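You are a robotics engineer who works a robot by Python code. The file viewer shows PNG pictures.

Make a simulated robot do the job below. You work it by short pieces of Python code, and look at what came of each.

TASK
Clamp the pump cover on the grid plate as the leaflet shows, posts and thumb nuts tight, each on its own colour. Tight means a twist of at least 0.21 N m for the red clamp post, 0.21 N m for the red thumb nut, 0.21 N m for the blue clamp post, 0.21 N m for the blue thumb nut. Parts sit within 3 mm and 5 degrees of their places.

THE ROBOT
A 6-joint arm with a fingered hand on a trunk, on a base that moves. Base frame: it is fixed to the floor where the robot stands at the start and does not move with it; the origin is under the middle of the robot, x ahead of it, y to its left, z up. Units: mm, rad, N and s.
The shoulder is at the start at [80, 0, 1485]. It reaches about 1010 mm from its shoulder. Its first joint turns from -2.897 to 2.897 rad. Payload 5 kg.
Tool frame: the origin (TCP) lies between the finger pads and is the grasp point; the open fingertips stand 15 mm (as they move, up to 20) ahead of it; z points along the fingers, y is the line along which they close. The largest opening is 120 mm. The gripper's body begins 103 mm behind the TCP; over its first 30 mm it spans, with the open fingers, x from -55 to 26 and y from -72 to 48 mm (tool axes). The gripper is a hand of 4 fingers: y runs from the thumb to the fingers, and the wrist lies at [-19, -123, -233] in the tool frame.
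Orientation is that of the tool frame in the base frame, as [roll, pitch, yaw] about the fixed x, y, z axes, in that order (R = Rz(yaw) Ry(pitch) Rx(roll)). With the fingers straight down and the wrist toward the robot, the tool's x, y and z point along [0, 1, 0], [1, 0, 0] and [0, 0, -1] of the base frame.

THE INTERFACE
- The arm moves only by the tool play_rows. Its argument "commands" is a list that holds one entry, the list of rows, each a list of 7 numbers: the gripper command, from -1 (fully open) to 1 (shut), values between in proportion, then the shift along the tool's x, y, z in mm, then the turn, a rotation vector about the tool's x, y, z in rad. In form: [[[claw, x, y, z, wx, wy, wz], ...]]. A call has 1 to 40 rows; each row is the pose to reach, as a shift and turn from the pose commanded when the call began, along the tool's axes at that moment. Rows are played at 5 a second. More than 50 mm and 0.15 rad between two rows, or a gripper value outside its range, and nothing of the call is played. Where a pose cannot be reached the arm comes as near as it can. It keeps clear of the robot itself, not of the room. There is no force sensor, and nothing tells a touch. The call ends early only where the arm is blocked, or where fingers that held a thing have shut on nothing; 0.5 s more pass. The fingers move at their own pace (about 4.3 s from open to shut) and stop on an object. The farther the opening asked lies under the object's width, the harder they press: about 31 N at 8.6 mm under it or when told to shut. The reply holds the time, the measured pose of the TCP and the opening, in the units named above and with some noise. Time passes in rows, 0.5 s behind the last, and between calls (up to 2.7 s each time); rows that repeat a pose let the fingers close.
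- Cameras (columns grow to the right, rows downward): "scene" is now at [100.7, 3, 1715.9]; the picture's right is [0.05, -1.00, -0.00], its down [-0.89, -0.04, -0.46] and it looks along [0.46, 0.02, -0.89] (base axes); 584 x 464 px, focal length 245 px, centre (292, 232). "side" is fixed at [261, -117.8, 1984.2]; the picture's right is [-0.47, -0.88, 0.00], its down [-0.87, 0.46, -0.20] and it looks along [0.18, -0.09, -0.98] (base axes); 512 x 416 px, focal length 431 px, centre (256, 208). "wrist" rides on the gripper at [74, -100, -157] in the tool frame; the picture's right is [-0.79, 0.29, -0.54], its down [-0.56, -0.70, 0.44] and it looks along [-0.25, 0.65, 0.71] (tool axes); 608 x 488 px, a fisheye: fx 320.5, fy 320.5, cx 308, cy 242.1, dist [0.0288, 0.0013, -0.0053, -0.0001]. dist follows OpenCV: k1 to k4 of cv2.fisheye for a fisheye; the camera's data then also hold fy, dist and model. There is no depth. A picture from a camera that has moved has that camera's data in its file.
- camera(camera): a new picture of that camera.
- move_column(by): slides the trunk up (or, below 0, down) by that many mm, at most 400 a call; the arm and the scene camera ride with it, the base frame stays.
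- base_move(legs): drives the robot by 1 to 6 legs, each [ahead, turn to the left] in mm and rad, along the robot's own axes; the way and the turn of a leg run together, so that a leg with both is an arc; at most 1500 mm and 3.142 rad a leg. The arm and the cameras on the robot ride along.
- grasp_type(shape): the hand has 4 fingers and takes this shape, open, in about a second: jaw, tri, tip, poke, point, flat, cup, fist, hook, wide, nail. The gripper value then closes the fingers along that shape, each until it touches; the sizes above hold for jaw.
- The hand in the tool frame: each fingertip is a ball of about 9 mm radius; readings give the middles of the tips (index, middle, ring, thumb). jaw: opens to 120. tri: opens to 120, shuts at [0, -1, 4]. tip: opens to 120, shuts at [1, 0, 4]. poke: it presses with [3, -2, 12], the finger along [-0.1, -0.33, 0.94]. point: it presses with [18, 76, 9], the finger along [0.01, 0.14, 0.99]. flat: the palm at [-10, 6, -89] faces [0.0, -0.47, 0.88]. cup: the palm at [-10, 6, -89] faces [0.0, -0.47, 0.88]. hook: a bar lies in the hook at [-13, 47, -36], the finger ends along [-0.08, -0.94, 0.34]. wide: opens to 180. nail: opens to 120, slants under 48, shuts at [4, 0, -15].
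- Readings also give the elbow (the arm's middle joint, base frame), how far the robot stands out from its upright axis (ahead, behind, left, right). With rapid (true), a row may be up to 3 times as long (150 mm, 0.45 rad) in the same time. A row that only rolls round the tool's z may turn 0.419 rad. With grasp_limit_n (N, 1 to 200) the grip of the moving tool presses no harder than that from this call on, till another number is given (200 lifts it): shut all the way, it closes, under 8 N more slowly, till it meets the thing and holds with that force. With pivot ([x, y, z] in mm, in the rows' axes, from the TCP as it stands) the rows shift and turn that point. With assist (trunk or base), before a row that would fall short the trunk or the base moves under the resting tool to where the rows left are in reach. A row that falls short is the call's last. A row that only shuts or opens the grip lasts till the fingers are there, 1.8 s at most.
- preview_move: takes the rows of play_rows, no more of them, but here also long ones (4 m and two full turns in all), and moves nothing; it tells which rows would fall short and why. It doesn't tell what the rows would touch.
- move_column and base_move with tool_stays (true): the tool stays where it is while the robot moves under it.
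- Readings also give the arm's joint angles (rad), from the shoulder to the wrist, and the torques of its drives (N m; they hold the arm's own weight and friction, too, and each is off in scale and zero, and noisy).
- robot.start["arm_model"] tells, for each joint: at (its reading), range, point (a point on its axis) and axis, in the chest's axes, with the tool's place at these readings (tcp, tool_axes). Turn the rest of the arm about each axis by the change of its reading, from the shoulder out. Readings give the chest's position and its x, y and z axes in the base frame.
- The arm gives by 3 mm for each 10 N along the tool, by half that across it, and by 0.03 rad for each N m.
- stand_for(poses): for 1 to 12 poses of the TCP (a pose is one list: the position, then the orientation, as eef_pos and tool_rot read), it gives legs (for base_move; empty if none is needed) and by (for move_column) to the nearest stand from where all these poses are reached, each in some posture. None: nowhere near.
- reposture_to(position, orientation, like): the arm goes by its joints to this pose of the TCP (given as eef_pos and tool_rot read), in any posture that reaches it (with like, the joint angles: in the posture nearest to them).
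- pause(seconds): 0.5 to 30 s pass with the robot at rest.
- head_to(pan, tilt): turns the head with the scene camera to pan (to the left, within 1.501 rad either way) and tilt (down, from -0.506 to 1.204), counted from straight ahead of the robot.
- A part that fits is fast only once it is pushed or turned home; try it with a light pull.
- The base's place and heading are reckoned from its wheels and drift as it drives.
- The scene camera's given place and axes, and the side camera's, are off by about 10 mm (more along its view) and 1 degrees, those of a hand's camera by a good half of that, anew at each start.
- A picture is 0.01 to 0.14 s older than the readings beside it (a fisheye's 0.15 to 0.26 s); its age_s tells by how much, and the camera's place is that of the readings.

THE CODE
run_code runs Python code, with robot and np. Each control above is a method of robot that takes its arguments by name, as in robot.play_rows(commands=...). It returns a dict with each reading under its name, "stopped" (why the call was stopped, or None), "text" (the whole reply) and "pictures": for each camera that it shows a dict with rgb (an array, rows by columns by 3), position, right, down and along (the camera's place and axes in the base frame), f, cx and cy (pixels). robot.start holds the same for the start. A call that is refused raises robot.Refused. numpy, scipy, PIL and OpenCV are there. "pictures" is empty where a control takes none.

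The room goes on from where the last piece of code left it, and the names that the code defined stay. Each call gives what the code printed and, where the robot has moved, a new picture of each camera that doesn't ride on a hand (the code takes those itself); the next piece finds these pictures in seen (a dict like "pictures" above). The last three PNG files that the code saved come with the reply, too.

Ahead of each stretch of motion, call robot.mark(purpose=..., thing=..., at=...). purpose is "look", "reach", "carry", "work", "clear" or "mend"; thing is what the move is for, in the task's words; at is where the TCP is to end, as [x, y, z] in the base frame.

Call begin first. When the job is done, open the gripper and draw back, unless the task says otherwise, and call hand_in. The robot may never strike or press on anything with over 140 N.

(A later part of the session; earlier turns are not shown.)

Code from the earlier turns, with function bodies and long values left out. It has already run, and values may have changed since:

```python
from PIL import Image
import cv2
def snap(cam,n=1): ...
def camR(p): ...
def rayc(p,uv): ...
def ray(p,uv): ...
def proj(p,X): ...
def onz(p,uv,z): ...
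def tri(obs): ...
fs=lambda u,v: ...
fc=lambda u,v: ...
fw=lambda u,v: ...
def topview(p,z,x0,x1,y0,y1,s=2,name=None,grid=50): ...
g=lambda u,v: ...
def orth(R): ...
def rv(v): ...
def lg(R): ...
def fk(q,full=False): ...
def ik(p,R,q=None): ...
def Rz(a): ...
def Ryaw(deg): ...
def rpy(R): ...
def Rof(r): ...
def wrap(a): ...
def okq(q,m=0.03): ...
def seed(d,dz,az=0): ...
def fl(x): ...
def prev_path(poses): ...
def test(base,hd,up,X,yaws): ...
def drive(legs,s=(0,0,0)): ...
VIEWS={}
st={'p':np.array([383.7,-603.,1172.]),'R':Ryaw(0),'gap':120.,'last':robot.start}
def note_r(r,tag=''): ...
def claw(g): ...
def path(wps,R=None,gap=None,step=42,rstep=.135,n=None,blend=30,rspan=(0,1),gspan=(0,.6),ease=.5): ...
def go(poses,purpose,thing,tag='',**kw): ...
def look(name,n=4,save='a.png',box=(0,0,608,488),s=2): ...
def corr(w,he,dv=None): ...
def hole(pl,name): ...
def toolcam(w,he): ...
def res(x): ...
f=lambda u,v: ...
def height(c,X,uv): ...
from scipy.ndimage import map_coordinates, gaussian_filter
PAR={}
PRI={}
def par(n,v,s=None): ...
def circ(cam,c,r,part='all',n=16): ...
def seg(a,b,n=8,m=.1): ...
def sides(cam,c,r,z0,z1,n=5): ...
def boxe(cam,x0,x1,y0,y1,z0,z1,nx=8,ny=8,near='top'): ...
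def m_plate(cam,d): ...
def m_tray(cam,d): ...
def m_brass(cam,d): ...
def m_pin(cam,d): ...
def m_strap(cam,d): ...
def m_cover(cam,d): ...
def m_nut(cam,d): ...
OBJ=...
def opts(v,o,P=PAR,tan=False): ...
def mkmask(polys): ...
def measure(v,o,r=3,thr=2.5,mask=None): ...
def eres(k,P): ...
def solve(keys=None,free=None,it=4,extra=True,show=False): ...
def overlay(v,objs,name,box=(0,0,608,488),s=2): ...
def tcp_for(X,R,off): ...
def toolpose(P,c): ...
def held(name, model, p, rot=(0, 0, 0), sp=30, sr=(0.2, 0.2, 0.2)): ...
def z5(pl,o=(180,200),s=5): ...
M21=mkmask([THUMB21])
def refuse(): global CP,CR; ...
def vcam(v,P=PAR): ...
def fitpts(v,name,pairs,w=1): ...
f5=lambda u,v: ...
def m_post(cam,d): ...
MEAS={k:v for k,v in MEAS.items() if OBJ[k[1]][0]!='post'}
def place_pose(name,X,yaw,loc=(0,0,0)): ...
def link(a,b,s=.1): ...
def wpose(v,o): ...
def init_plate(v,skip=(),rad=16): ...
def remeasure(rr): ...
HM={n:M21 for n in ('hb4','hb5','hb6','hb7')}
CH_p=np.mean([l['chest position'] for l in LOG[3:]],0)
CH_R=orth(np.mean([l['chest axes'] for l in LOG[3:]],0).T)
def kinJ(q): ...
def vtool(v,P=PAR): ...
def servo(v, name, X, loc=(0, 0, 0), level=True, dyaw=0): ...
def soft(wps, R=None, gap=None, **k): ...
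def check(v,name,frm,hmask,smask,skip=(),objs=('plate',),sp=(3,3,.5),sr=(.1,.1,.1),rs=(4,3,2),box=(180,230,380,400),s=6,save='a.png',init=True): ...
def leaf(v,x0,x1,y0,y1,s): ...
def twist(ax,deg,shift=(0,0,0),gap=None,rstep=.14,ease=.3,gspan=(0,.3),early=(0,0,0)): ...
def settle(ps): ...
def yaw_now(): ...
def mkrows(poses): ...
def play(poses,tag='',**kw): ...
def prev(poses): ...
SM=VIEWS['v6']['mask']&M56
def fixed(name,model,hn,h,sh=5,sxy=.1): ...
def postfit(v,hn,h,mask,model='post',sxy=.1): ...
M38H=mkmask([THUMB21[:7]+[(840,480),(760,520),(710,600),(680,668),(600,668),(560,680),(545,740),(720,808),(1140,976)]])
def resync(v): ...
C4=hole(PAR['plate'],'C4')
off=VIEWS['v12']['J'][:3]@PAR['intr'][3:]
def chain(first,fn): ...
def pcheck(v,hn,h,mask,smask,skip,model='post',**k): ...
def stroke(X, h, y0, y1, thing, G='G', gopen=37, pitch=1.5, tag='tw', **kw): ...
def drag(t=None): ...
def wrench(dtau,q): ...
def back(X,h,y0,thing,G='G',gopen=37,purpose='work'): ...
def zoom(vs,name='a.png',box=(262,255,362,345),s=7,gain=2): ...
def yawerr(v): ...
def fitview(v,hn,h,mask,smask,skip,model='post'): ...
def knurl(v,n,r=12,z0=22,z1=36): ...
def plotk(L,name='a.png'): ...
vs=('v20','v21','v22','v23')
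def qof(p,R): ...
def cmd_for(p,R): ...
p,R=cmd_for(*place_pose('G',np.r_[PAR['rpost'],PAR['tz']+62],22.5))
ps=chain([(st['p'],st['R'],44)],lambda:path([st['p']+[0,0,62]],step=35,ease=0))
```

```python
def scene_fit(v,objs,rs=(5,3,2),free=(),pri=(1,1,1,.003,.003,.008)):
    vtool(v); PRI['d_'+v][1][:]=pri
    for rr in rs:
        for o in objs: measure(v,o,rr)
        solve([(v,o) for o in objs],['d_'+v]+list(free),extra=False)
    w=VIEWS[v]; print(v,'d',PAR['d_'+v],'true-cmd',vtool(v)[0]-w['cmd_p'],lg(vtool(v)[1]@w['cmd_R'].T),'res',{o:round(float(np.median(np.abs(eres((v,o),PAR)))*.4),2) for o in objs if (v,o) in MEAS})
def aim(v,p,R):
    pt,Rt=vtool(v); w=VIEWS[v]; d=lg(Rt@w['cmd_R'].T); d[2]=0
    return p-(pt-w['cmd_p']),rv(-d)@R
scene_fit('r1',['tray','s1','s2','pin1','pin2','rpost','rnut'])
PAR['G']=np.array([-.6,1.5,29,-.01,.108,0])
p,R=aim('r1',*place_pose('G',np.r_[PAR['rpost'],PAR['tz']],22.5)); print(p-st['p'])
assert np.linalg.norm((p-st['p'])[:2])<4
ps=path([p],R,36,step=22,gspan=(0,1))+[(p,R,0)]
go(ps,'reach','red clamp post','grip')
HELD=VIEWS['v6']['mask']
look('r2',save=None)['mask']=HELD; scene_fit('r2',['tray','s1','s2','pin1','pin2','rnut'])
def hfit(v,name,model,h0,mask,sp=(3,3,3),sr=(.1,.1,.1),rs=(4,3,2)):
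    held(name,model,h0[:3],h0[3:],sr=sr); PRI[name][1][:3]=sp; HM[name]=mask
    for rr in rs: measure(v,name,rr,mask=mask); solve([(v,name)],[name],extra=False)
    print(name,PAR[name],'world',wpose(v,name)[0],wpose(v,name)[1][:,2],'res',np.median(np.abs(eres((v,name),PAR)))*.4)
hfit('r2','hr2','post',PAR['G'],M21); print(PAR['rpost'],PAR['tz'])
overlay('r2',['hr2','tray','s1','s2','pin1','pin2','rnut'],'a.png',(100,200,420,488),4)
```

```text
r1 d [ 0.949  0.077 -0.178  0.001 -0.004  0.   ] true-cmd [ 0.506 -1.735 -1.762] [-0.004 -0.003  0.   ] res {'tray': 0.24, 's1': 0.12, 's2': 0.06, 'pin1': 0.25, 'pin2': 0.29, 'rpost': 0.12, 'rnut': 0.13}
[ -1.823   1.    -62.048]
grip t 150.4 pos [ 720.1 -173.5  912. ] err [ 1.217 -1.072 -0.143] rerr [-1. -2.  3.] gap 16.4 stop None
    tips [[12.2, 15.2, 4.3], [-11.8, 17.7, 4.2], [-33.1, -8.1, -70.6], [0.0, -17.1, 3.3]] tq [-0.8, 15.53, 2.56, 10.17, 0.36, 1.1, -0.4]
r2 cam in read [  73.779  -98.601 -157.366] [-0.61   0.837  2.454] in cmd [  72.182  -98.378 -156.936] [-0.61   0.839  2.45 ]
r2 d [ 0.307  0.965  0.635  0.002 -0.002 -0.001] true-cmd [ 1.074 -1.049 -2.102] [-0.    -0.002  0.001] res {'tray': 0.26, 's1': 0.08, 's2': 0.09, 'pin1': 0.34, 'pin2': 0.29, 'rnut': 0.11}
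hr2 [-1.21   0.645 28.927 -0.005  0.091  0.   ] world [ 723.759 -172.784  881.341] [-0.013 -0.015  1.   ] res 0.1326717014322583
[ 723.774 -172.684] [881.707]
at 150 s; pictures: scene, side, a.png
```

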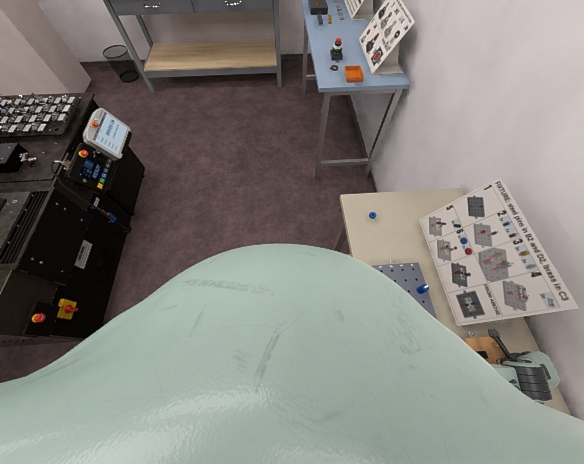

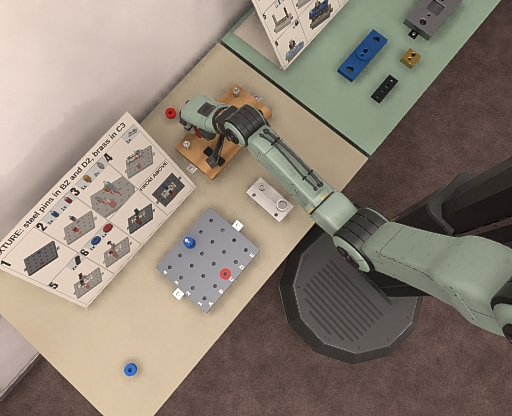

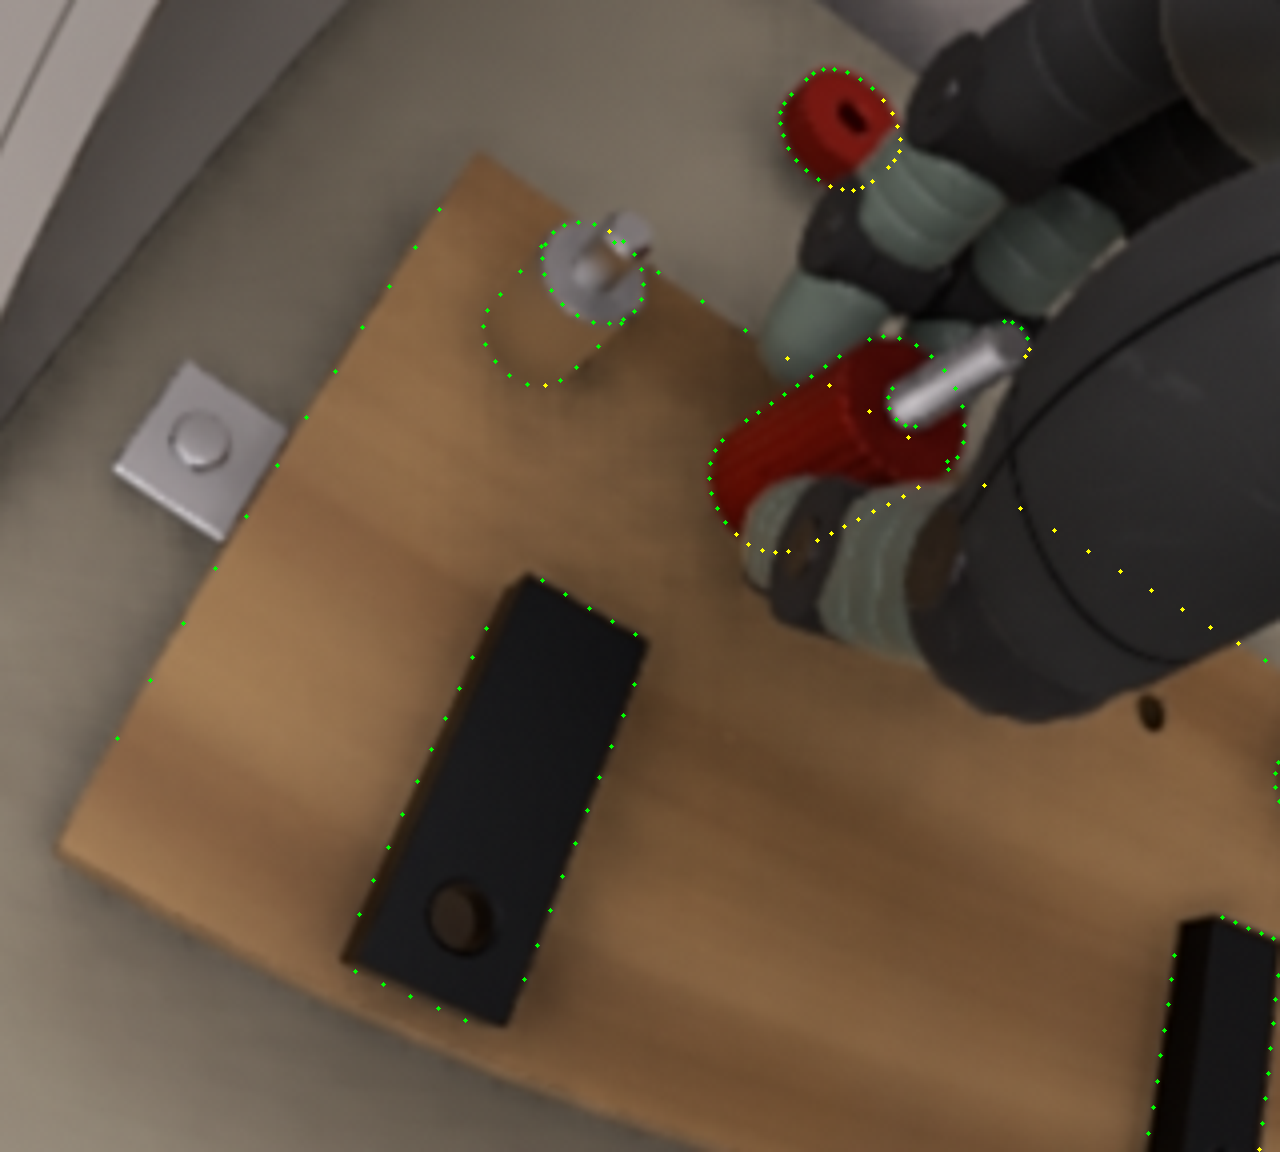

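```python
C1=hole(PAR['plate'],'C1')
def yawrange(G,X):
    ok=[]
    for y in range(-130,230,5):
        q,o=qof(*place_pose(G,X,y)) 
        if o and okq(q,.04) and q[3]>.55: ok.append(y)
    return ok[0],ok[-1],len(ok)
print([yawrange('G',C1+[0,0,h]) for h in (2,8,16)])
y0=yawrange('hr2',C1+[0,0,18])[1]; print(y0)
p,R=cmd_for(*place_pose('hr2',C1+[0,0,13],y0))
ps=soft([st['p']+[0,0,42],p+[70,-28,24],p],R,blend=25,rspan=(.08,1),rstep=.146,ease=.3); print(len(ps))
go(ps,'carry','red clamp post','near')
look('r3',save=None)['mask']=HELD; vtool('r3'); init_plate('r3',['C1','C4']); scene_fit('r3',['plate'],rs=(3,2),pri=(1,1,1,.003,.003,.02))
hfit('r3','hr3','post',PAR['hr2'],M21,sp=(3,3,.3)); servo('r3','hr3',C1,(0,0,-6))
overlay('r3',['hr3','plate'],'a.png',(60,160,400,450),4)
```

```text
[(-45, 155, 41), (-40, 150, 39), (-40, 150, 39)]
150
21
near t 155.0 pos [360.9 -65.3 920.1] err [ 2.465 -0.051  0.561] rerr [-5. -4.  0.] gap 14.9 stop None
    tips [[11.2, 15.7, 3.9], [-10.3, 17.0, 4.0], [-32.8, -4.4, -77.6], [0.0, -16.4, 3.0]] tq [0.22, 12.66, 2.14, 8.96, 1.58, -0.39, -0.26]
r3 cam in read [  75.864  -99.889 -157.501] [-0.608  0.841  2.454] in cmd [  74.33  -101.121 -158.975] [-0.603  0.835  2.457]
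r3 shift [-1  0] 8 [ 0.641  1.689  0.232 -0.003 -0.     0.001]
r3 d [-0.266  0.662 -0.328 -0.001  0.001  0.002] true-cmd [ 0.773 -1.079 -1.958] [-0.008  0.    -0.001] res {'plate': 0.26}
hr3 [-1.075  0.696 28.874  0.008  0.087  0.   ] world [356.859 -64.016 888.867] [0.007 0.014 1.   ] res 0.129434556349617
part at [356.815 -64.101 882.868] to go [-1.636  0.61  -7.003] axis [0.007 0.014 1.   ]
at 155 s; pictures: scene, side, a.png
```

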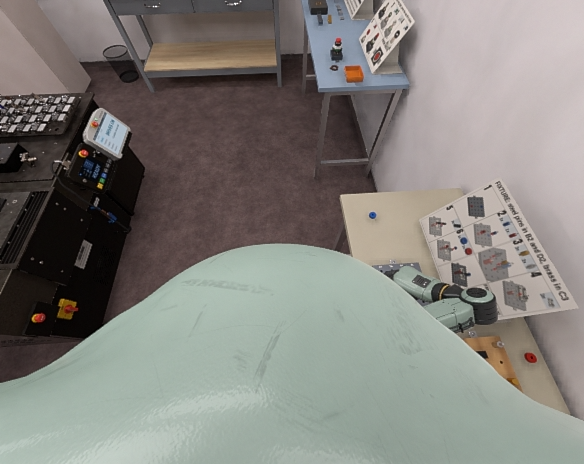

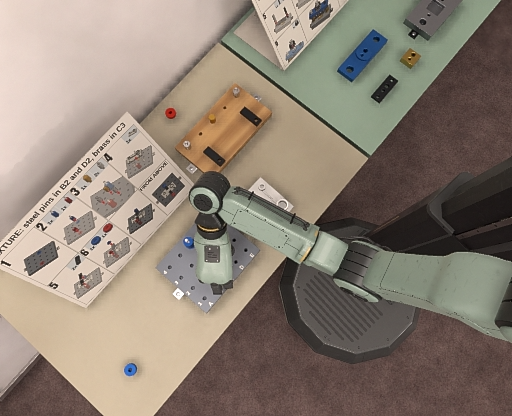

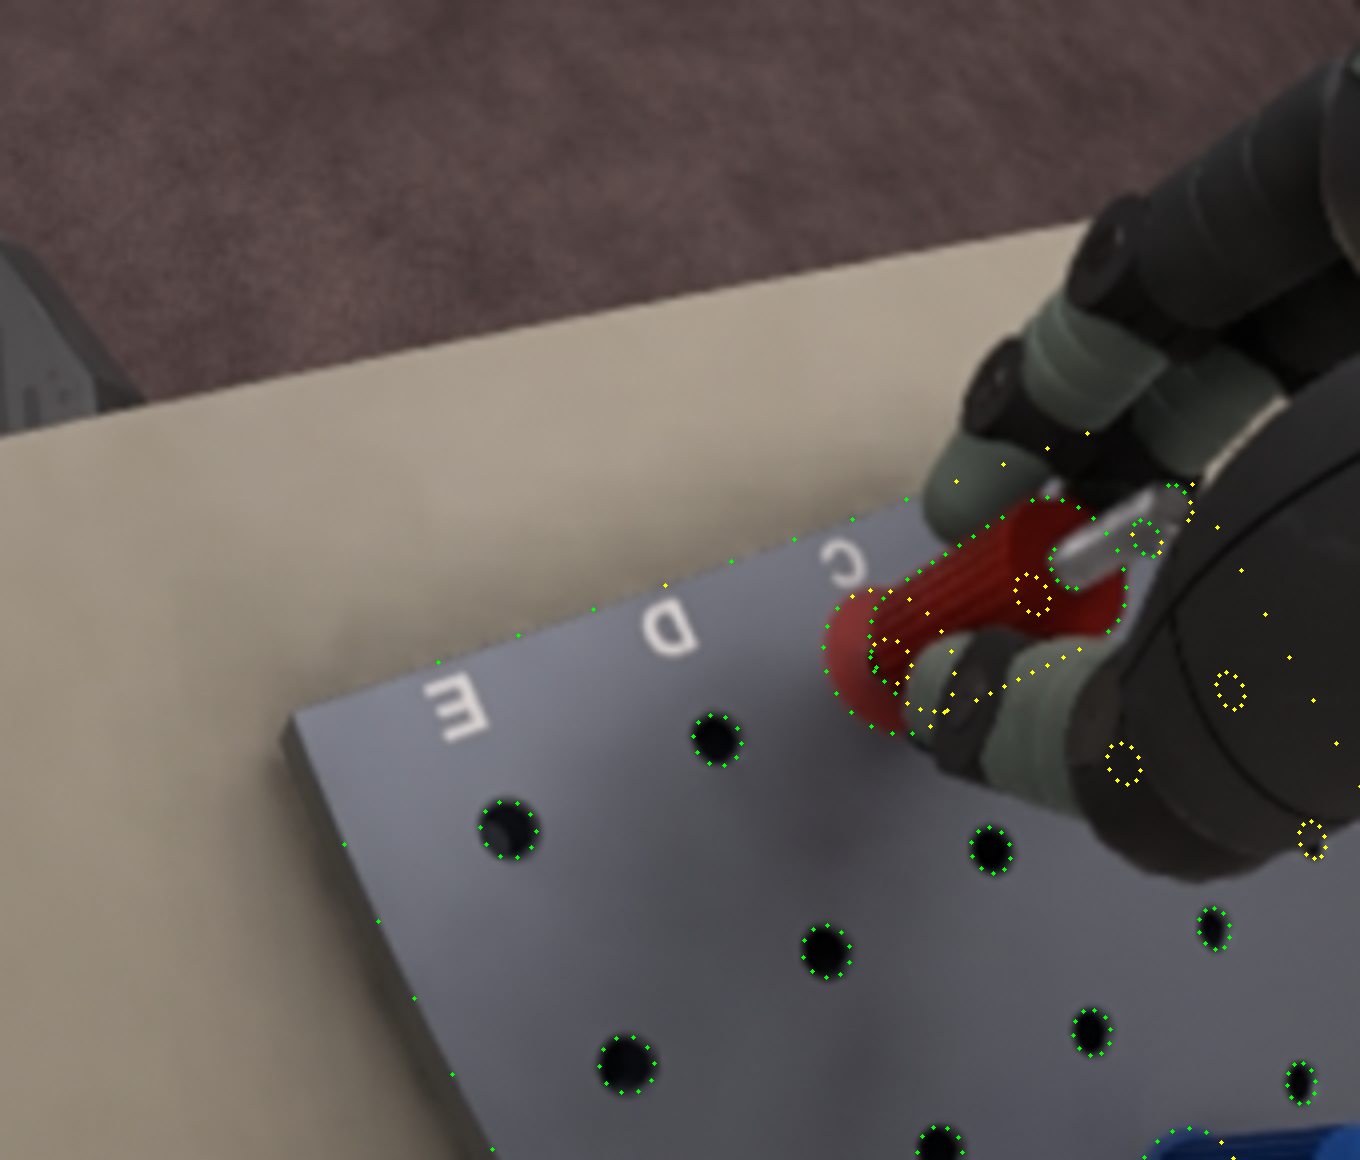

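```python
def mkG(name,tilt,zb=28.5,yc=3.6,x=-.6):
    PAR[name]=np.array([x,yc-(zb-3.5)*np.sin(tilt),3.5+(zb-3.5)*np.cos(tilt),-.005,tilt,0]); OBJ[name]=OBJ['hb5']
for t in (.11,.16,.2,.25): mkG('G2',t); print(t,yawrange('G2',C1+[0,0,4]))
p,R=servo('r3','hr3',C1+[.3,-.1,10])
ps=[(p+[0,0,-d],R,0) for d in (0,2.5,4.5,6)]
ax=p+R@PAR['hr3'][:3]
ps=chain(ps,lambda:twist(ax,-190,shift=(.4,0,-.5),rstep=.147,ease=.3))
go(settle(ps),'work','red clamp post','tw1')
pcheck('r4','C1',5.3,M21,HELD,['C1','C4'],sxy=.1); hfit('r4','hr4','post',PAR['hr3'],M21,sp=(3,3,.5)); print(C1,drag(),yawerr('r4'))
```

```text
0.11 (-45, 155, 41)
0.16 (-40, 155, 40)
0.2 (-40, 150, 39)
0.25 (-40, 150, 39)
part at [356.859 -64.016 888.867] to go [-1.379  0.425 -3.003] axis [0.007 0.014 1.   ]
tw1 t 161.4 pos [354.3 -59.4 910.8] err [ 0.784 -0.362  0.783] rerr [-1. -4. -1.] gap 14.4 stop None
    tips [[12.5, 16.1, 5.1], [-10.3, 17.0, 4.0], [-32.8, -4.4, -77.6], [0.6, -16.7, 3.1]] tq [0.72, 12.51, 2.69, 8.18, -1.59, 0.46, -0.22]
r4 cam in read [  74.009  -98.025 -156.633] [-0.612  0.84   2.453] in cmd [  74.155  -97.631 -157.054] [-0.613  0.845  2.453]
r4 shift [ 1 -1] 14 [-1.107  0.779  1.647 -0.002  0.003  0.018]
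r4 C1 height [0.091 0.023 5.515] in tool [ 0.068  0.385 28.041]
hr4 [-0.242  0.691 28.813  0.016  0.099  0.   ] world [355.364 -63.953 880.645] [ 0.006 -0.005  1.   ] res 0.1152942749717965
[355.179 -63.491 875.865] [0.015 0.039] (array([-2.9, -3.6, -1.5]), array([ 1.4, -1.1,  0.3]))
at 161 s; pictures: scene, side, a.png
```

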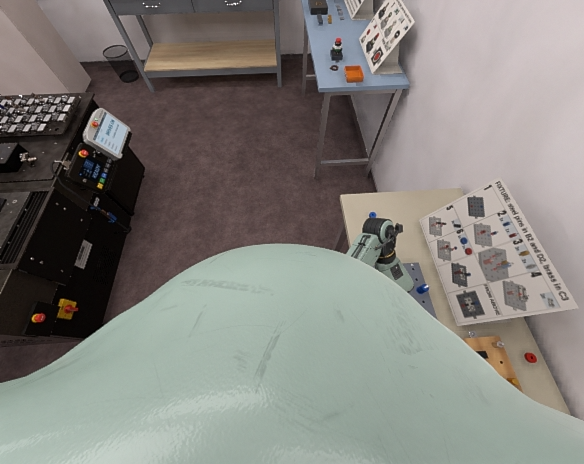

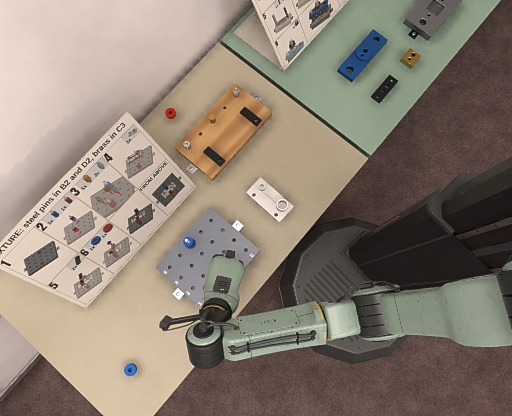

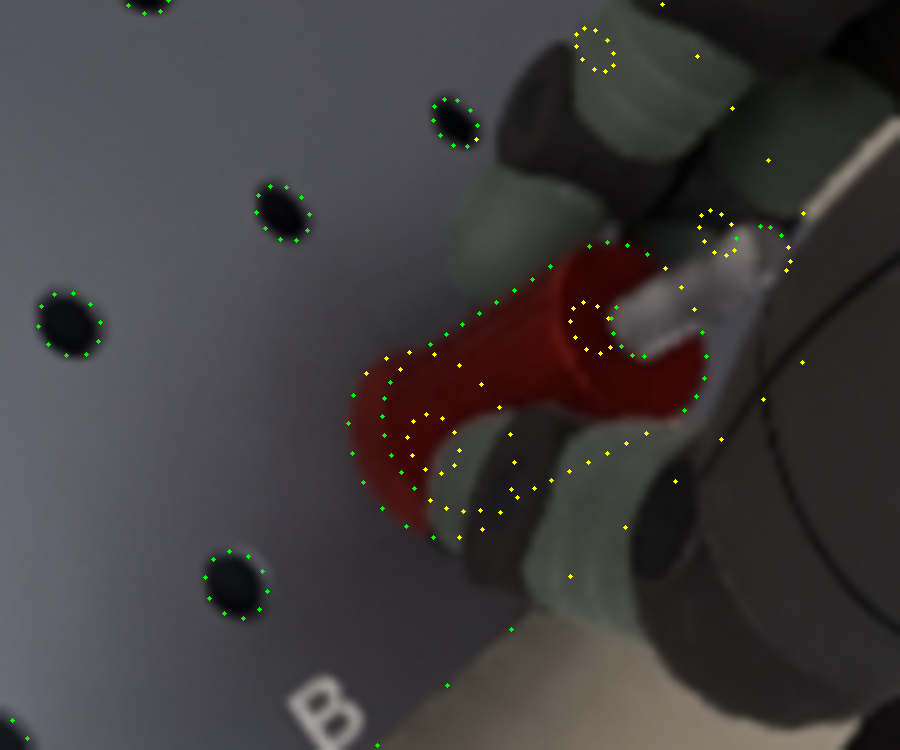

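```python
mkG('G',.105,zb=28.3,yc=3.3); print(PAR['G'])
off1=np.array([np.array(vtool(v)[0])-VIEWS[v]['cmd_p'] for v in ('r3','r4')]); print(off1)
off1=np.array([.3,-1.1,-2.0])
h=5.5; tot=190
for i in range(5,10):
    stroke(C1-off1,h,157,-46,'red clamp post',pitch=1.25); tot+=203
    h2=pcheck('r%d'%i,'C1',h-.7,M21,HELD,['C1','C4']); print(tot,drag())
    d=h-h2; h=h2
    if d<.35 or abs(drag()[0])>.1: break
```

```text
[-0.6    0.701 28.163 -0.005  0.105  0.   ]
[[ 0.773 -1.079 -1.958]
 [-0.317 -2.315 -0.75 ]]
twback t 168.2 pos [359.3 -63.1 911.1] err [ 1.241  1.139 -0.202] rerr [ 0. -5.  3.] gap 39.3 stop None
    tips [[10.6, 28.1, 5.1], [-10.9, 28.0, 4.8], [-33.0, -8.2, -64.8], [-0.3, -29.2, 3.2]] tq [-0.66, 13.2, 0.7, 7.2, 1.33, -0.54, -0.31]
tw t 176.1 pos [355.  -58.4 908.7] err [ 2.325  1.047 -1.697] rerr [-0. -0. -0.] gap 15.9 stop None
    tips [[11.8, 15.9, 4.0], [-12.2, 18.2, 4.3], [-33.1, -4.8, -77.7], [-0.6, -16.0, 3.2]] tq [0.37, 11.12, 1.91, 6.71, -2.14, -0.91, -0.43]
r5 cam in read [  73.536 -100.115 -158.469] [-0.607  0.838  2.454] in cmd [  75.95   -99.515 -156.618] [-0.608  0.838  2.454]
r5 shift [-3  1] 14 [-0.458 -0.758  1.734 -0.004 -0.001 -0.009]
r5 C1 height [0.165 0.025 4.792] in tool [-0.656  0.64  27.902]
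393 [0.012 0.096]
twback t 183.1 pos [358.8 -65.  911. ] err [ 0.741 -0.761  0.406] rerr [-4.  2.  3.] gap 37.5 stop None
    tips [[11.3, 27.5, 4.1], [-10.7, 26.9, 3.2], [-33.7, -9.0, -65.8], [-0.4, -28.9, 2.4]] tq [-1.09, 12.8, 2.09, 7.63, 1.25, -0.63, -0.27]
tw t 190.5 pos [354.3 -58.5 908.7] err [ 1.625  0.947 -0.989] rerr [-0.  1.  4.] gap 16.8 stop None
    tips [[11.7, 16.2, 4.1], [-12.7, 17.6, 4.5], [-33.2, -4.3, -77.4], [1.1, -16.0, 3.8]] tq [0.19, 8.49, 1.99, 6.99, -1.69, -1.12, -0.4]
r6 cam in read [  74.492  -99.883 -158.698] [-0.608  0.838  2.453] in cmd [  76.019  -99.762 -157.658] [-0.606  0.837  2.449]
r6 shift [-2  1] 14 [-0.274 -0.359  1.31  -0.004 -0.002 -0.008]
r6 C1 height [0.097 0.019 4.054] in tool [-1.123  0.705 28.182]
596 [-0.049  0.057]
twback t 197.5 pos [359.  -64.1 909.9] err [0.941 0.139 0.044] rerr [-0. -3.  2.] gap 38.9 stop None
    tips [[11.3, 27.0, 4.9], [-10.8, 27.6, 5.3], [-33.2, -7.6, -65.4], [0.2, -28.6, 3.1]] tq [-1.13, 13.15, 2.35, 7.26, 1.3, -0.57, -0.18]
tw t 204.8 pos [353.7 -60.  909.6] err [ 1.025 -0.553  0.649] rerr [-1.  0. -1.] gap 15.6 stop None
    tips [[11.0, 15.8, 4.9], [-10.9, 17.6, 3.5], [-33.0, -5.3, -77.6], [1.2, -16.1, 2.9]] tq [-0.54, 10.55, 2.84, 6.28, -1.13, -1.31, -0.52]
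r7 cam in read [  75.908  -99.118 -157.622] [-0.607  0.841  2.451] in cmd [  76.547  -97.957 -158.005] [-0.609  0.841  2.451]
r7 shift [1 0] 14 [-0.545  1.254  1.178 -0.005 -0.001  0.004]
r7 C1 height [0.22  0.049 3.604] in tool [-1.079  0.362 28.592]
799 [-0.035  0.082]
twback t 212.0 pos [358.1 -66.  909.2] err [ 0.041 -1.761 -0.206] rerr [-1. -4. -2.] gap 38.0 stop None
    tips [[10.7, 28.1, 5.1], [-10.9, 27.0, 5.2], [-33.6, -10.0, -65.5], [0.1, -29.2, 3.0]] tq [-0.3, 12.6, 2.33, 7.93, 1.45, -0.3, -0.27]
tw t 219.4 pos [353.8 -57.3 909.9] err [1.125 2.147 1.398] rerr [ 2. -6. -0.] gap 16.2 stop None
    tips [[12.2, 16.0, 4.2], [-11.9, 18.7, 3.5], [-33.1, -5.2, -77.7], [1.8, -15.3, 2.4]] tq [-0.83, 9.55, 1.42, 7.61, -1.7, -1.45, -0.45]
r8 cam in read [  73.862  -98.569 -156.788] [-0.605  0.838  2.454] in cmd [  75.319  -99.527 -158.428] [-0.6    0.844  2.457]
r8 shift [ 1 -1] 14 [ 0.06   0.792  0.954 -0.009  0.001  0.023]
r8 C1 height [0.152 0.038 2.879] in tool [-2.252  1.174 28.731]
1002 [-0.05   0.112]
twback t 226.7 pos [358.7 -64.4 910.4] err [ 0.641 -0.161  1.719] rerr [-5. -5.  2.] gap 36.4 stop None
    tips [[12.1, 28.3, 4.9], [-11.6, 26.9, 5.7], [-32.8, -8.0, -65.3], [-0.4, -28.8, 4.5]] tq [-0.52, 14.2, 3.08, 6.53, 1.24, -0.46, -0.35]
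tw t 233.8 pos [354.8 -57.5 907. ] err [ 2.125  1.947 -0.776] rerr [-3. -8. -0.] gap 14.4 stop None
    tips [[10.7, 15.2, 5.8], [-12.9, 17.7, 4.0], [-33.2, -3.8, -77.9], [0.2, -15.4, 2.9]] tq [-0.95, 10.7, 2.55, 7.13, -1.4, -1.21, -0.29]
r9 cam in read [  73.807  -96.65  -157.901] [-0.607  0.836  2.456] in cmd [  76.121  -97.807 -156.66 ] [-0.606  0.847  2.456]
r9 shift [0 1] 14 [-0.143  0.824  1.74  -0.003 -0.002 -0.004]
r9 C1 height [0.125 0.024 2.102] in tool [-2.809  0.125 28.346]
1205 [-0.041  0.106]
at 234 s; pictures: scene, side, a.png
```

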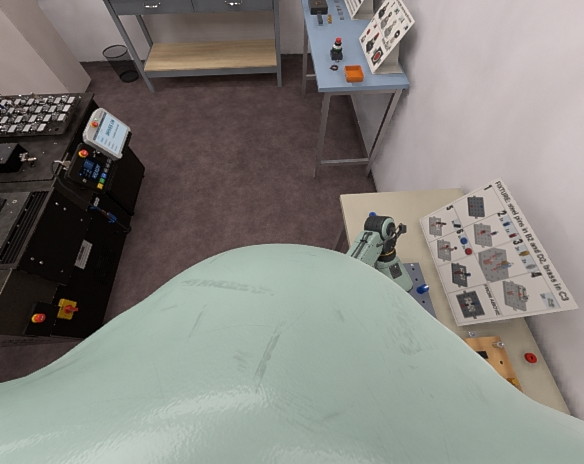

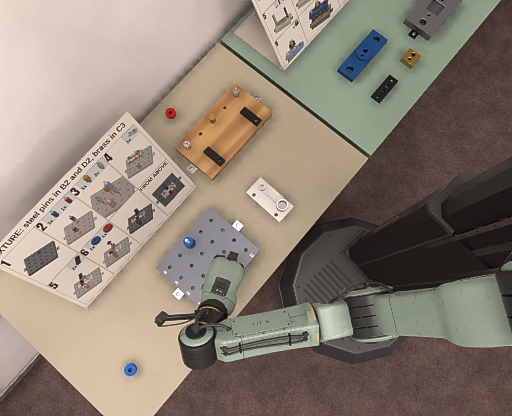

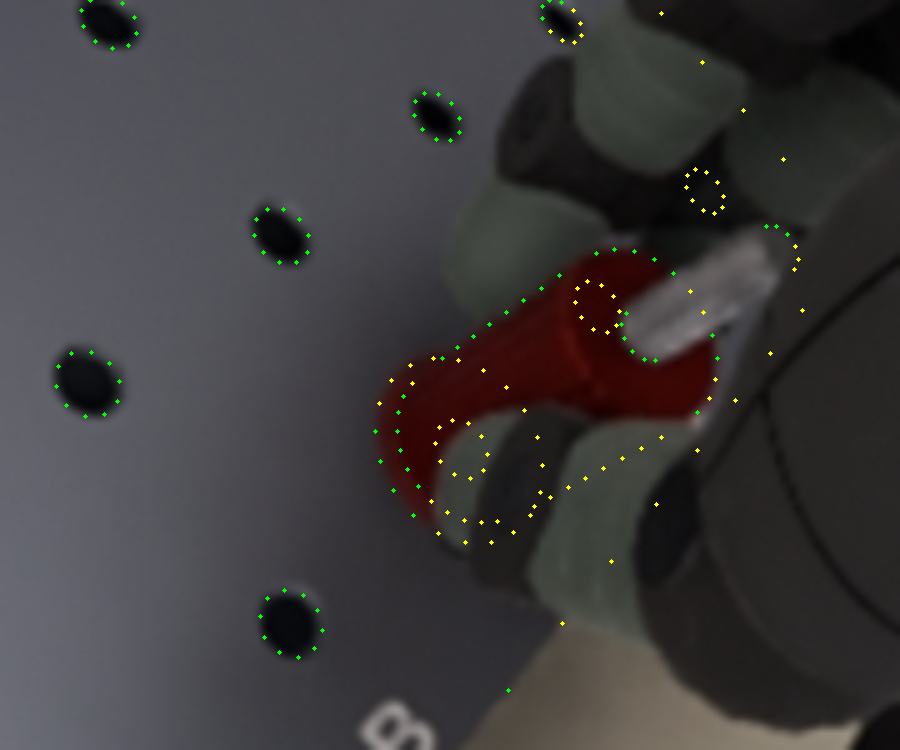

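```python
off1=np.array([.9,-.5,-2.0])
stroke(C1-off1,2.1,157,-46,'red clamp post',pitch=1.25); tot+=203
h=pcheck('r10','C1',1.4,M21,HELD,['C1','C4']); print(tot,drag())
back(C1-off1,1.4,125,'red clamp post'); pcheck('r11','C1',1.4,M38H,SM,['C1','C4'])
def tighten(X,thing,name,first=True,step=22,lim=.2,nmax=7,ymin=-46):
    vs=[]
    for i in range(nmax):
        if yaw_now()-step<ymin: break
        f=lambda:settle(twist(X,-step,rstep=.135,ease=0))
        go(chain([(st['p'],st['R'],0)],f) if first and i==0 else f(),'work',thing,'tight')
        v='%s%d'%(name,i); look(v,6,save=None); vs.append(v); d=drag()[0]; print('   drag',drag(),yawerr(v),yaw_now())
        if abs(d)>lim-.09: break
    return vs
vs=tighten(C1-off1,'red clamp post','rt')
for v in vs: fitview(v,'C1',1.2,M21,HELD,['C1','C4'])
plotk([knurl(v,'wC1'+v) for v in ['r11']+vs],'b.png'); zoom((['r11']+vs)[-2:],box=(262,255,362,365))
```

```text
twback t 240.9 pos [356.4 -64.9 907.6] err [-1.059 -0.061 -0.302] rerr [-1. -2. -0.] gap 37.6 stop None
    tips [[10.6, 27.3, 4.9], [-11.0, 27.7, 4.2], [-33.5, -7.8, -64.7], [-0.1, -28.5, 4.9]] tq [-0.43, 13.1, 2.3, 7.64, 1.27, -0.47, -0.27]
tw t 248.1 pos [355.9 -57.  907.7] err [3.825 3.047 0.703] rerr [  7. -13.   6.] gap 15.9 stop None
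    tips [[11.4, 15.2, 4.1], [-13.2, 19.9, 3.5], [-33.5, -4.6, -77.5], [-0.4, -14.9, 2.5]] tq [-0.94, 9.91, 2.02, 6.84, -2.0, -1.62, -0.46]
r10 cam in read [  74.383  -99.049 -157.979] [-0.609  0.839  2.454] in cmd [  76.526  -99.383 -159.316] [-0.59   0.85   2.456]
r10 shift [ 0 -2] 14 [-1.115  0.535 -0.35  -0.004 -0.001 -0.001]
r10 C1 height [0.135 0.05  1.65 ] in tool [-3.545  1.439 28.196]
1408 [-0.015  0.189]
back t 254.5 pos [355.5 -67.9 909.3] err [-0.496 -1.657  2.098] rerr [-3. -3.  2.] gap 39.5 stop None
    tips [[10.9, 28.3, 5.4], [-11.9, 26.9, 4.5], [-33.1, -8.8, -64.6], [0.3, -29.2, 2.9]] tq [-0.45, 10.81, 2.2, 8.56, 1.8, 0.04, -0.51]
r11 cam in read [  71.95   -98.705 -157.321] [-0.606  0.838  2.456] in cmd [  73.181  -99.04  -159.895] [-0.604  0.833  2.454]
r11 shift [ 1 -1] 4 [ 0.645 -1.199  0.028 -0.002  0.001  0.004]
r11 C1 height [-0.02  -0.02   1.242] in tool [-2.889  1.363 29.055]
tight t 257.6 pos [352.9 -68.1 907.3] err [-1.752 -1.451  0.098] rerr [-4. -1.  1.] gap 15.9 stop None
    tips [[12.3, 13.5, 3.7], [-13.6, 21.2, 3.7], [-32.9, -5.3, -77.8], [-2.7, -13.6, 1.8]] tq [-0.74, 11.42, 2.45, 8.73, 1.93, 1.61, -0.42]
rt0 cam in read [  73.025  -99.868 -157.864] [-0.608  0.84   2.452] in cmd [  74.893 -100.278 -158.509] [-0.606  0.835  2.452]
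   drag [0.066 0.289] (array([-3.7, -1. ,  2.2]), array([-1.4, -1.3,  0. ])) 102.98489048807473
tight t 258.9 pos [352.2 -67.9 907. ] err [-1.055 -1.377 -0.202] rerr [-3.  3. 13.] gap 15.6 stop None
    tips [[11.2, 12.6, 4.5], [-12.2, 21.6, 4.4], [-32.9, -5.3, -77.8], [-4.8, -13.9, 2.1]] tq [0.06, 8.12, 1.34, 9.86, 0.75, 2.22, -0.23]
rt1 cam in read [  72.813  -98.435 -157.719] [-0.611  0.839  2.453] in cmd [  71.683 -100.344 -158.331] [-0.598  0.837  2.445]
   drag [0.138 0.367] (array([-2.8,  2.6, 12.7]), array([-0.2, -0.9, -0.2])) 80.98489048807471
rt0 shift [-1  0] 7 [ 1.294  0.365 -0.205  0.002  0.     0.002]
rt0 C1 height [ 0.142 -0.105  1.345] in tool [-3.543  1.594 28.439]
rt1 shift [1 1] 5 [-1.045  0.528  0.047 -0.001 -0.001 -0.001]
rt1 C1 height [ 0.123 -0.078  1.036] in tool [-4.011  2.33  28.4  ]
at 259 s; pictures: scene, side, b.png, a.png
```

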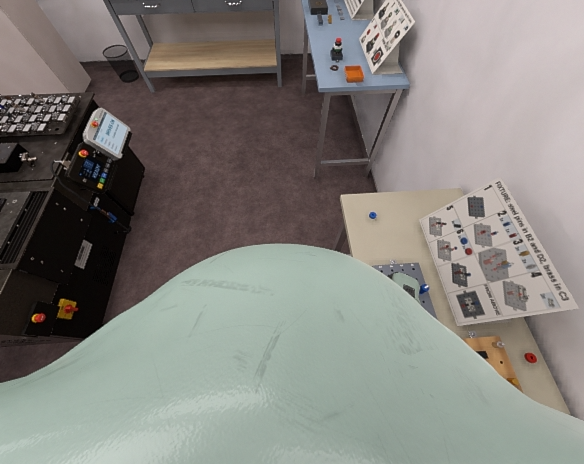

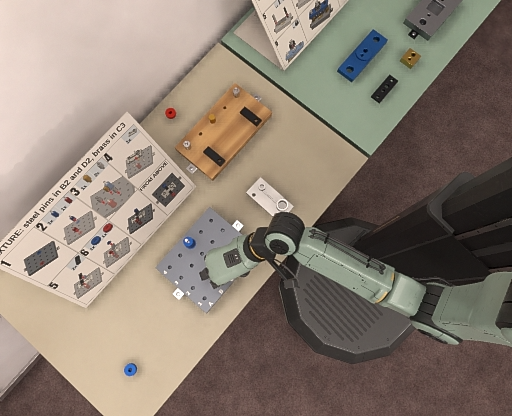

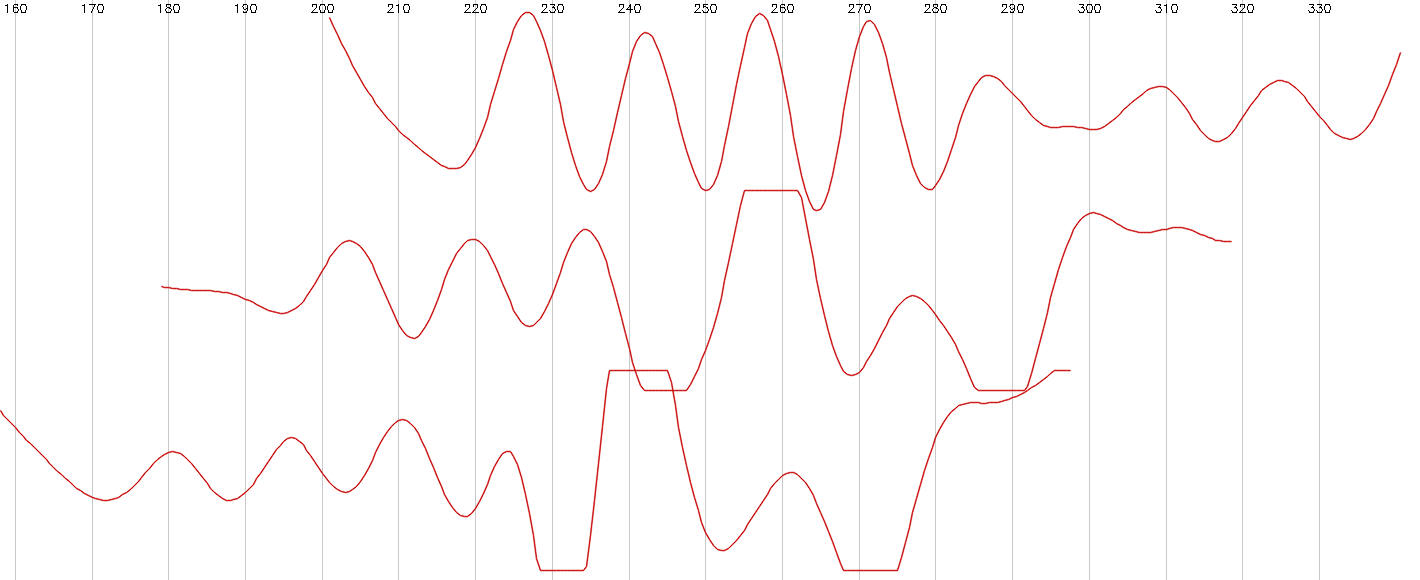

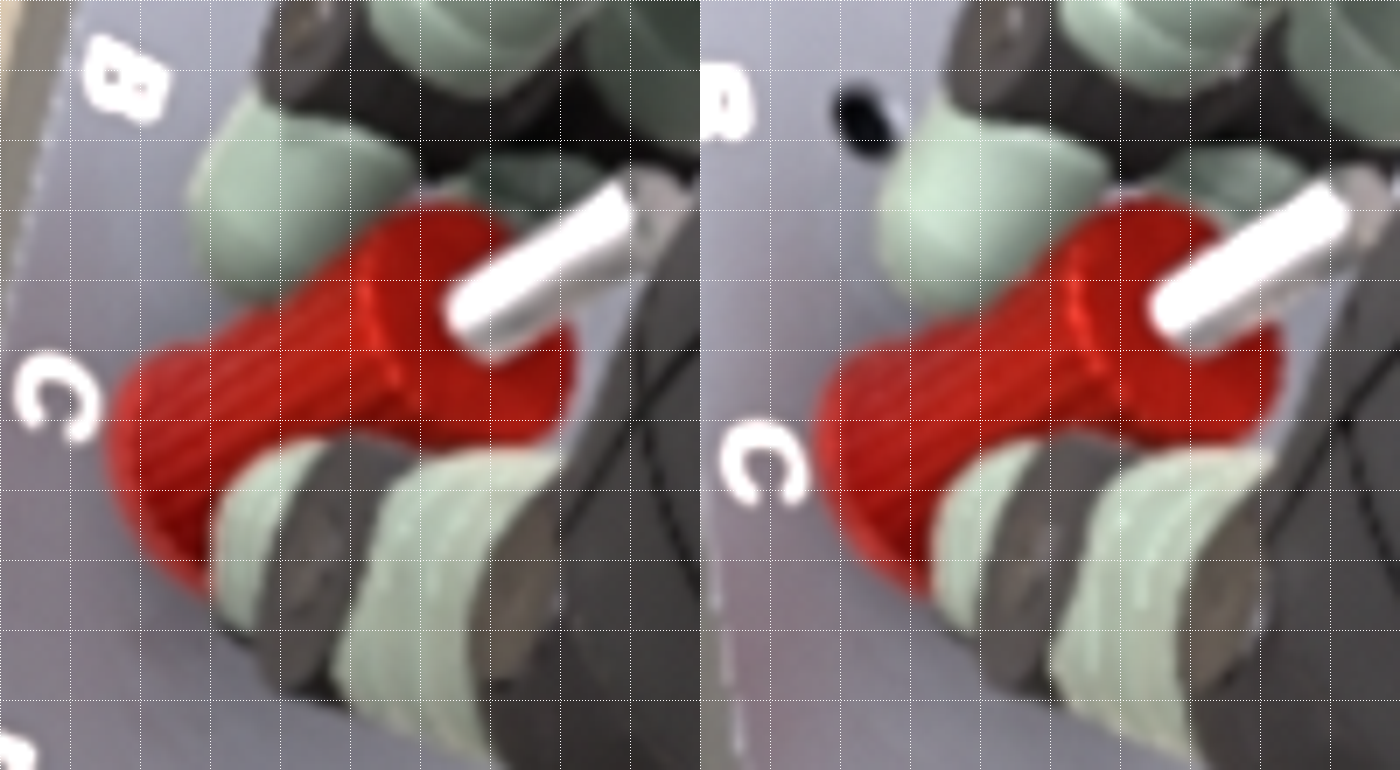

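```python
ax=st['p']+st['R']@np.array([-3.5,1.6,28.4])
go(settle(twist(ax,-15,rstep=.135,ease=0,shift=st['R']@[-1.5,0,0])),'work','red clamp post','tight'); look('rt2',6,save=None); print(drag(),yawerr('rt2'))
fitview('rt2','C1',1.2,M21,HELD,['C1','C4'])
plotk([knurl(v,'wC1'+v) for v in ['rt0','rt1','rt2']],'b.png'); zoom(['rt1','rt2'],box=(262,255,362,365))
```

```text
tight t 259.7 pos [349.5 -65.9 906.6] err [-4.342 -0.323 -0.595] rerr [-7.  3. 19.] gap 15.3 stop None
    tips [[12.1, 13.0, 3.7], [-11.3, 22.5, 4.6], [-32.9, -5.3, -77.8], [-4.0, -13.6, 2.4]] tq [1.91, 7.94, 2.64, 10.73, -0.9, 2.53, -0.19]
rt2 cam in read [  73.244 -101.024 -158.031] [-0.612  0.839  2.452] in cmd [  74.857 -103.313 -158.535] [-0.596  0.832  2.438]
[0.139 0.386] (array([-6.9,  1.4, 19.2]), array([-4.1, -1.1, -0.5]))
rt2 shift [-1  2] 5 [ 1.007  1.341  0.589 -0.003 -0.002  0.013]
rt2 C1 height [-0.207  0.085  1.253] in tool [-3.506  2.323 27.991]
at 260 s; pictures: scene, side, b.png, a.png
```

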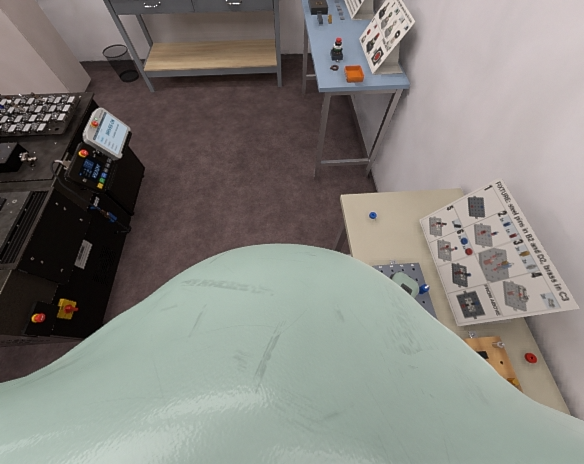

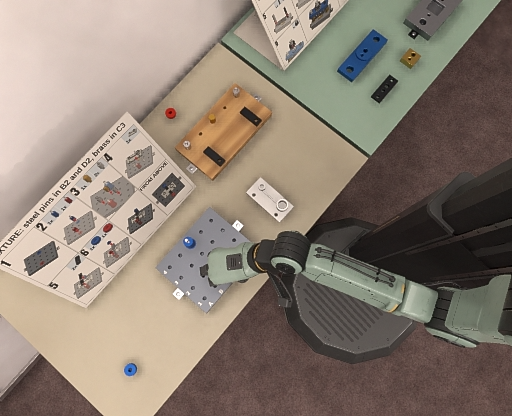

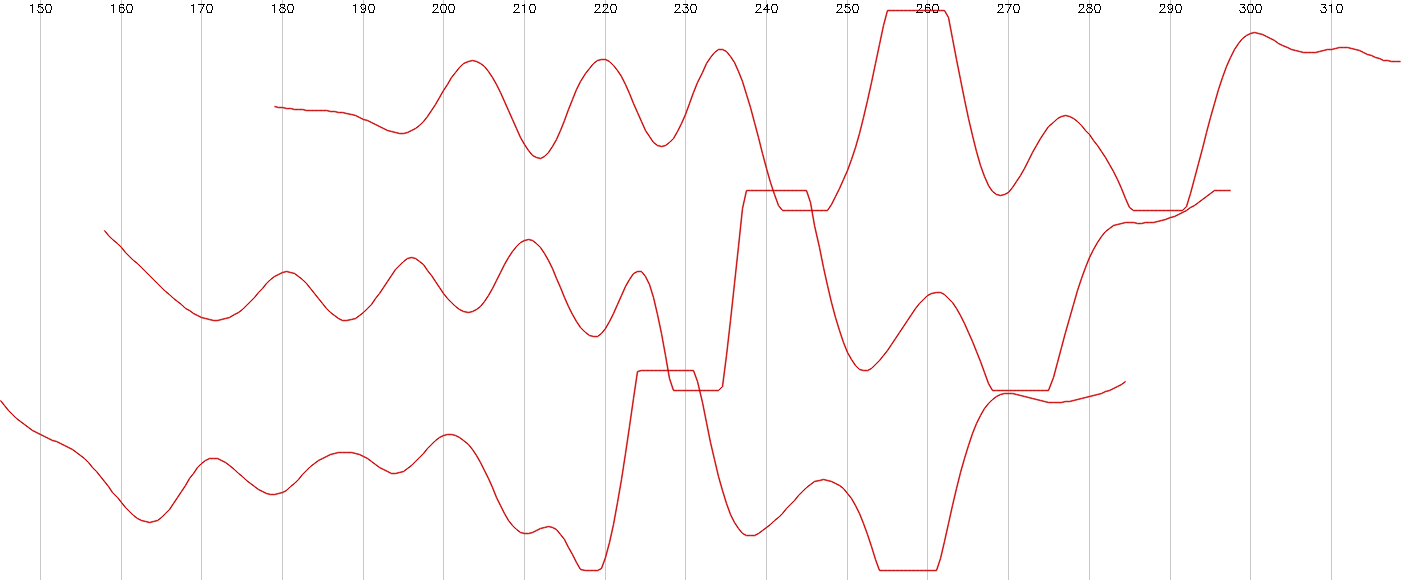

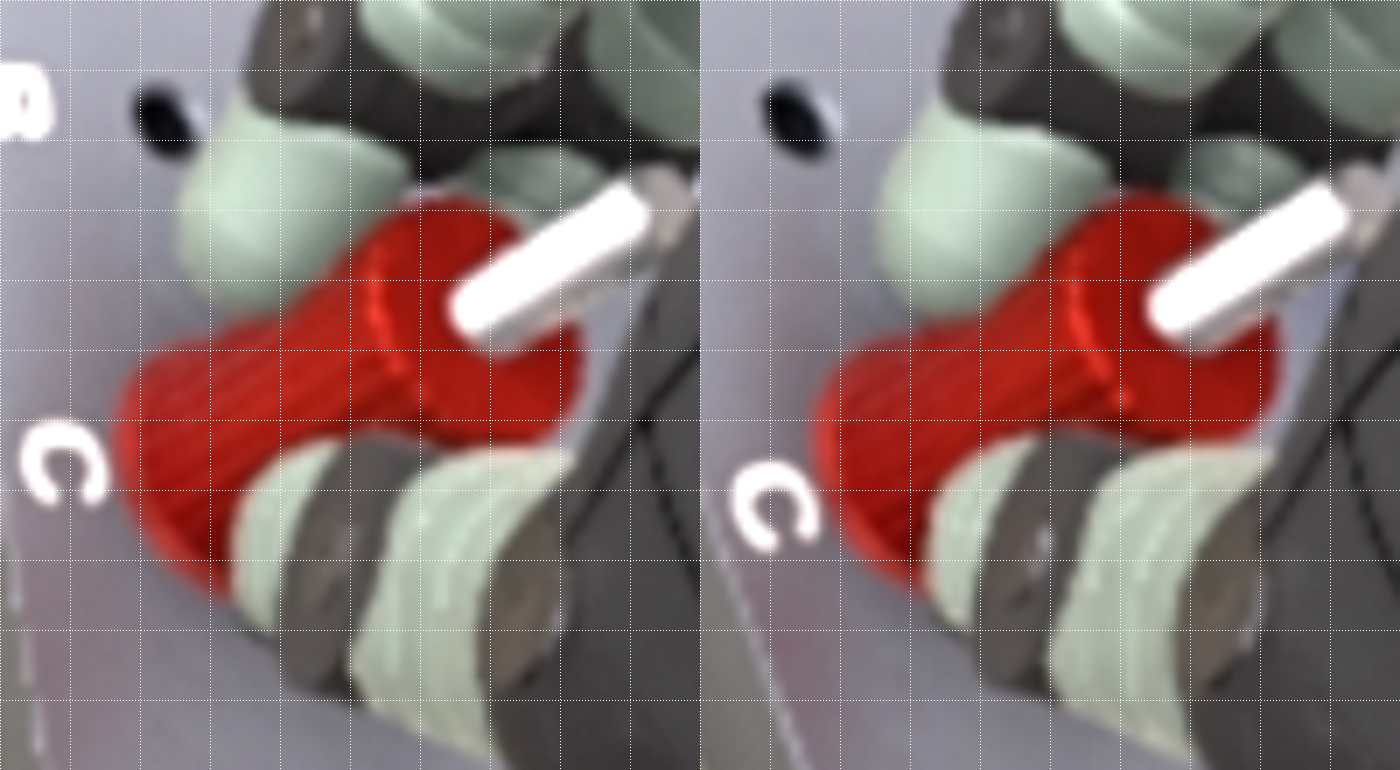

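```python
ax=st['p']+st['R']@np.array([-1.5,1.0,28.4])
go(settle(twist(ax,-19,rstep=.12,ease=0)),'work','red clamp post','tight'); look('rt3',8,save=None); print(drag(),yawerr('rt3'))
fitview('rt3','C1',1.2,M21,HELD,['C1','C4'])
plotk([knurl(v,'wC1'+v,z0=4,z1=16) for v in ['rt0','rt1','rt2','rt3']],'b.png'); zoom(['rt2','rt3'],box=(262,255,362,365))
```

```text
tight t 260.9 pos [350.9 -57.9 908.4] err [-2.096  6.58   1.205] rerr [ 3. -5.  5.] gap 9.4 stop None
    tips [[10.7, 11.6, 3.8], [-10.3, 18.3, 4.9], [-32.9, -5.3, -77.8], [13.1, -1.8, -1.0]] tq [5.11, 2.85, 2.83, 9.13, -4.06, 0.31, -0.76]
rt3 cam in read [  73.671 -100.091 -157.817] [-0.609  0.84   2.453] in cmd [  79.298  -97.826 -158.035] [-0.609  0.848  2.447]
[-0.656  0.309] (array([ 3.7, -5. ,  4.7]), array([-2.1,  6.4,  1.1]))
rt3 shift [-2  0] 5 [ 1.18  -0.448  0.331  0.003 -0.001 -0.003]
rt3 C1 height [-0.001  0.253  0.894] in tool [-5.915 -3.228 29.164]
at 261 s; pictures: scene, side, b.png, a.png
```

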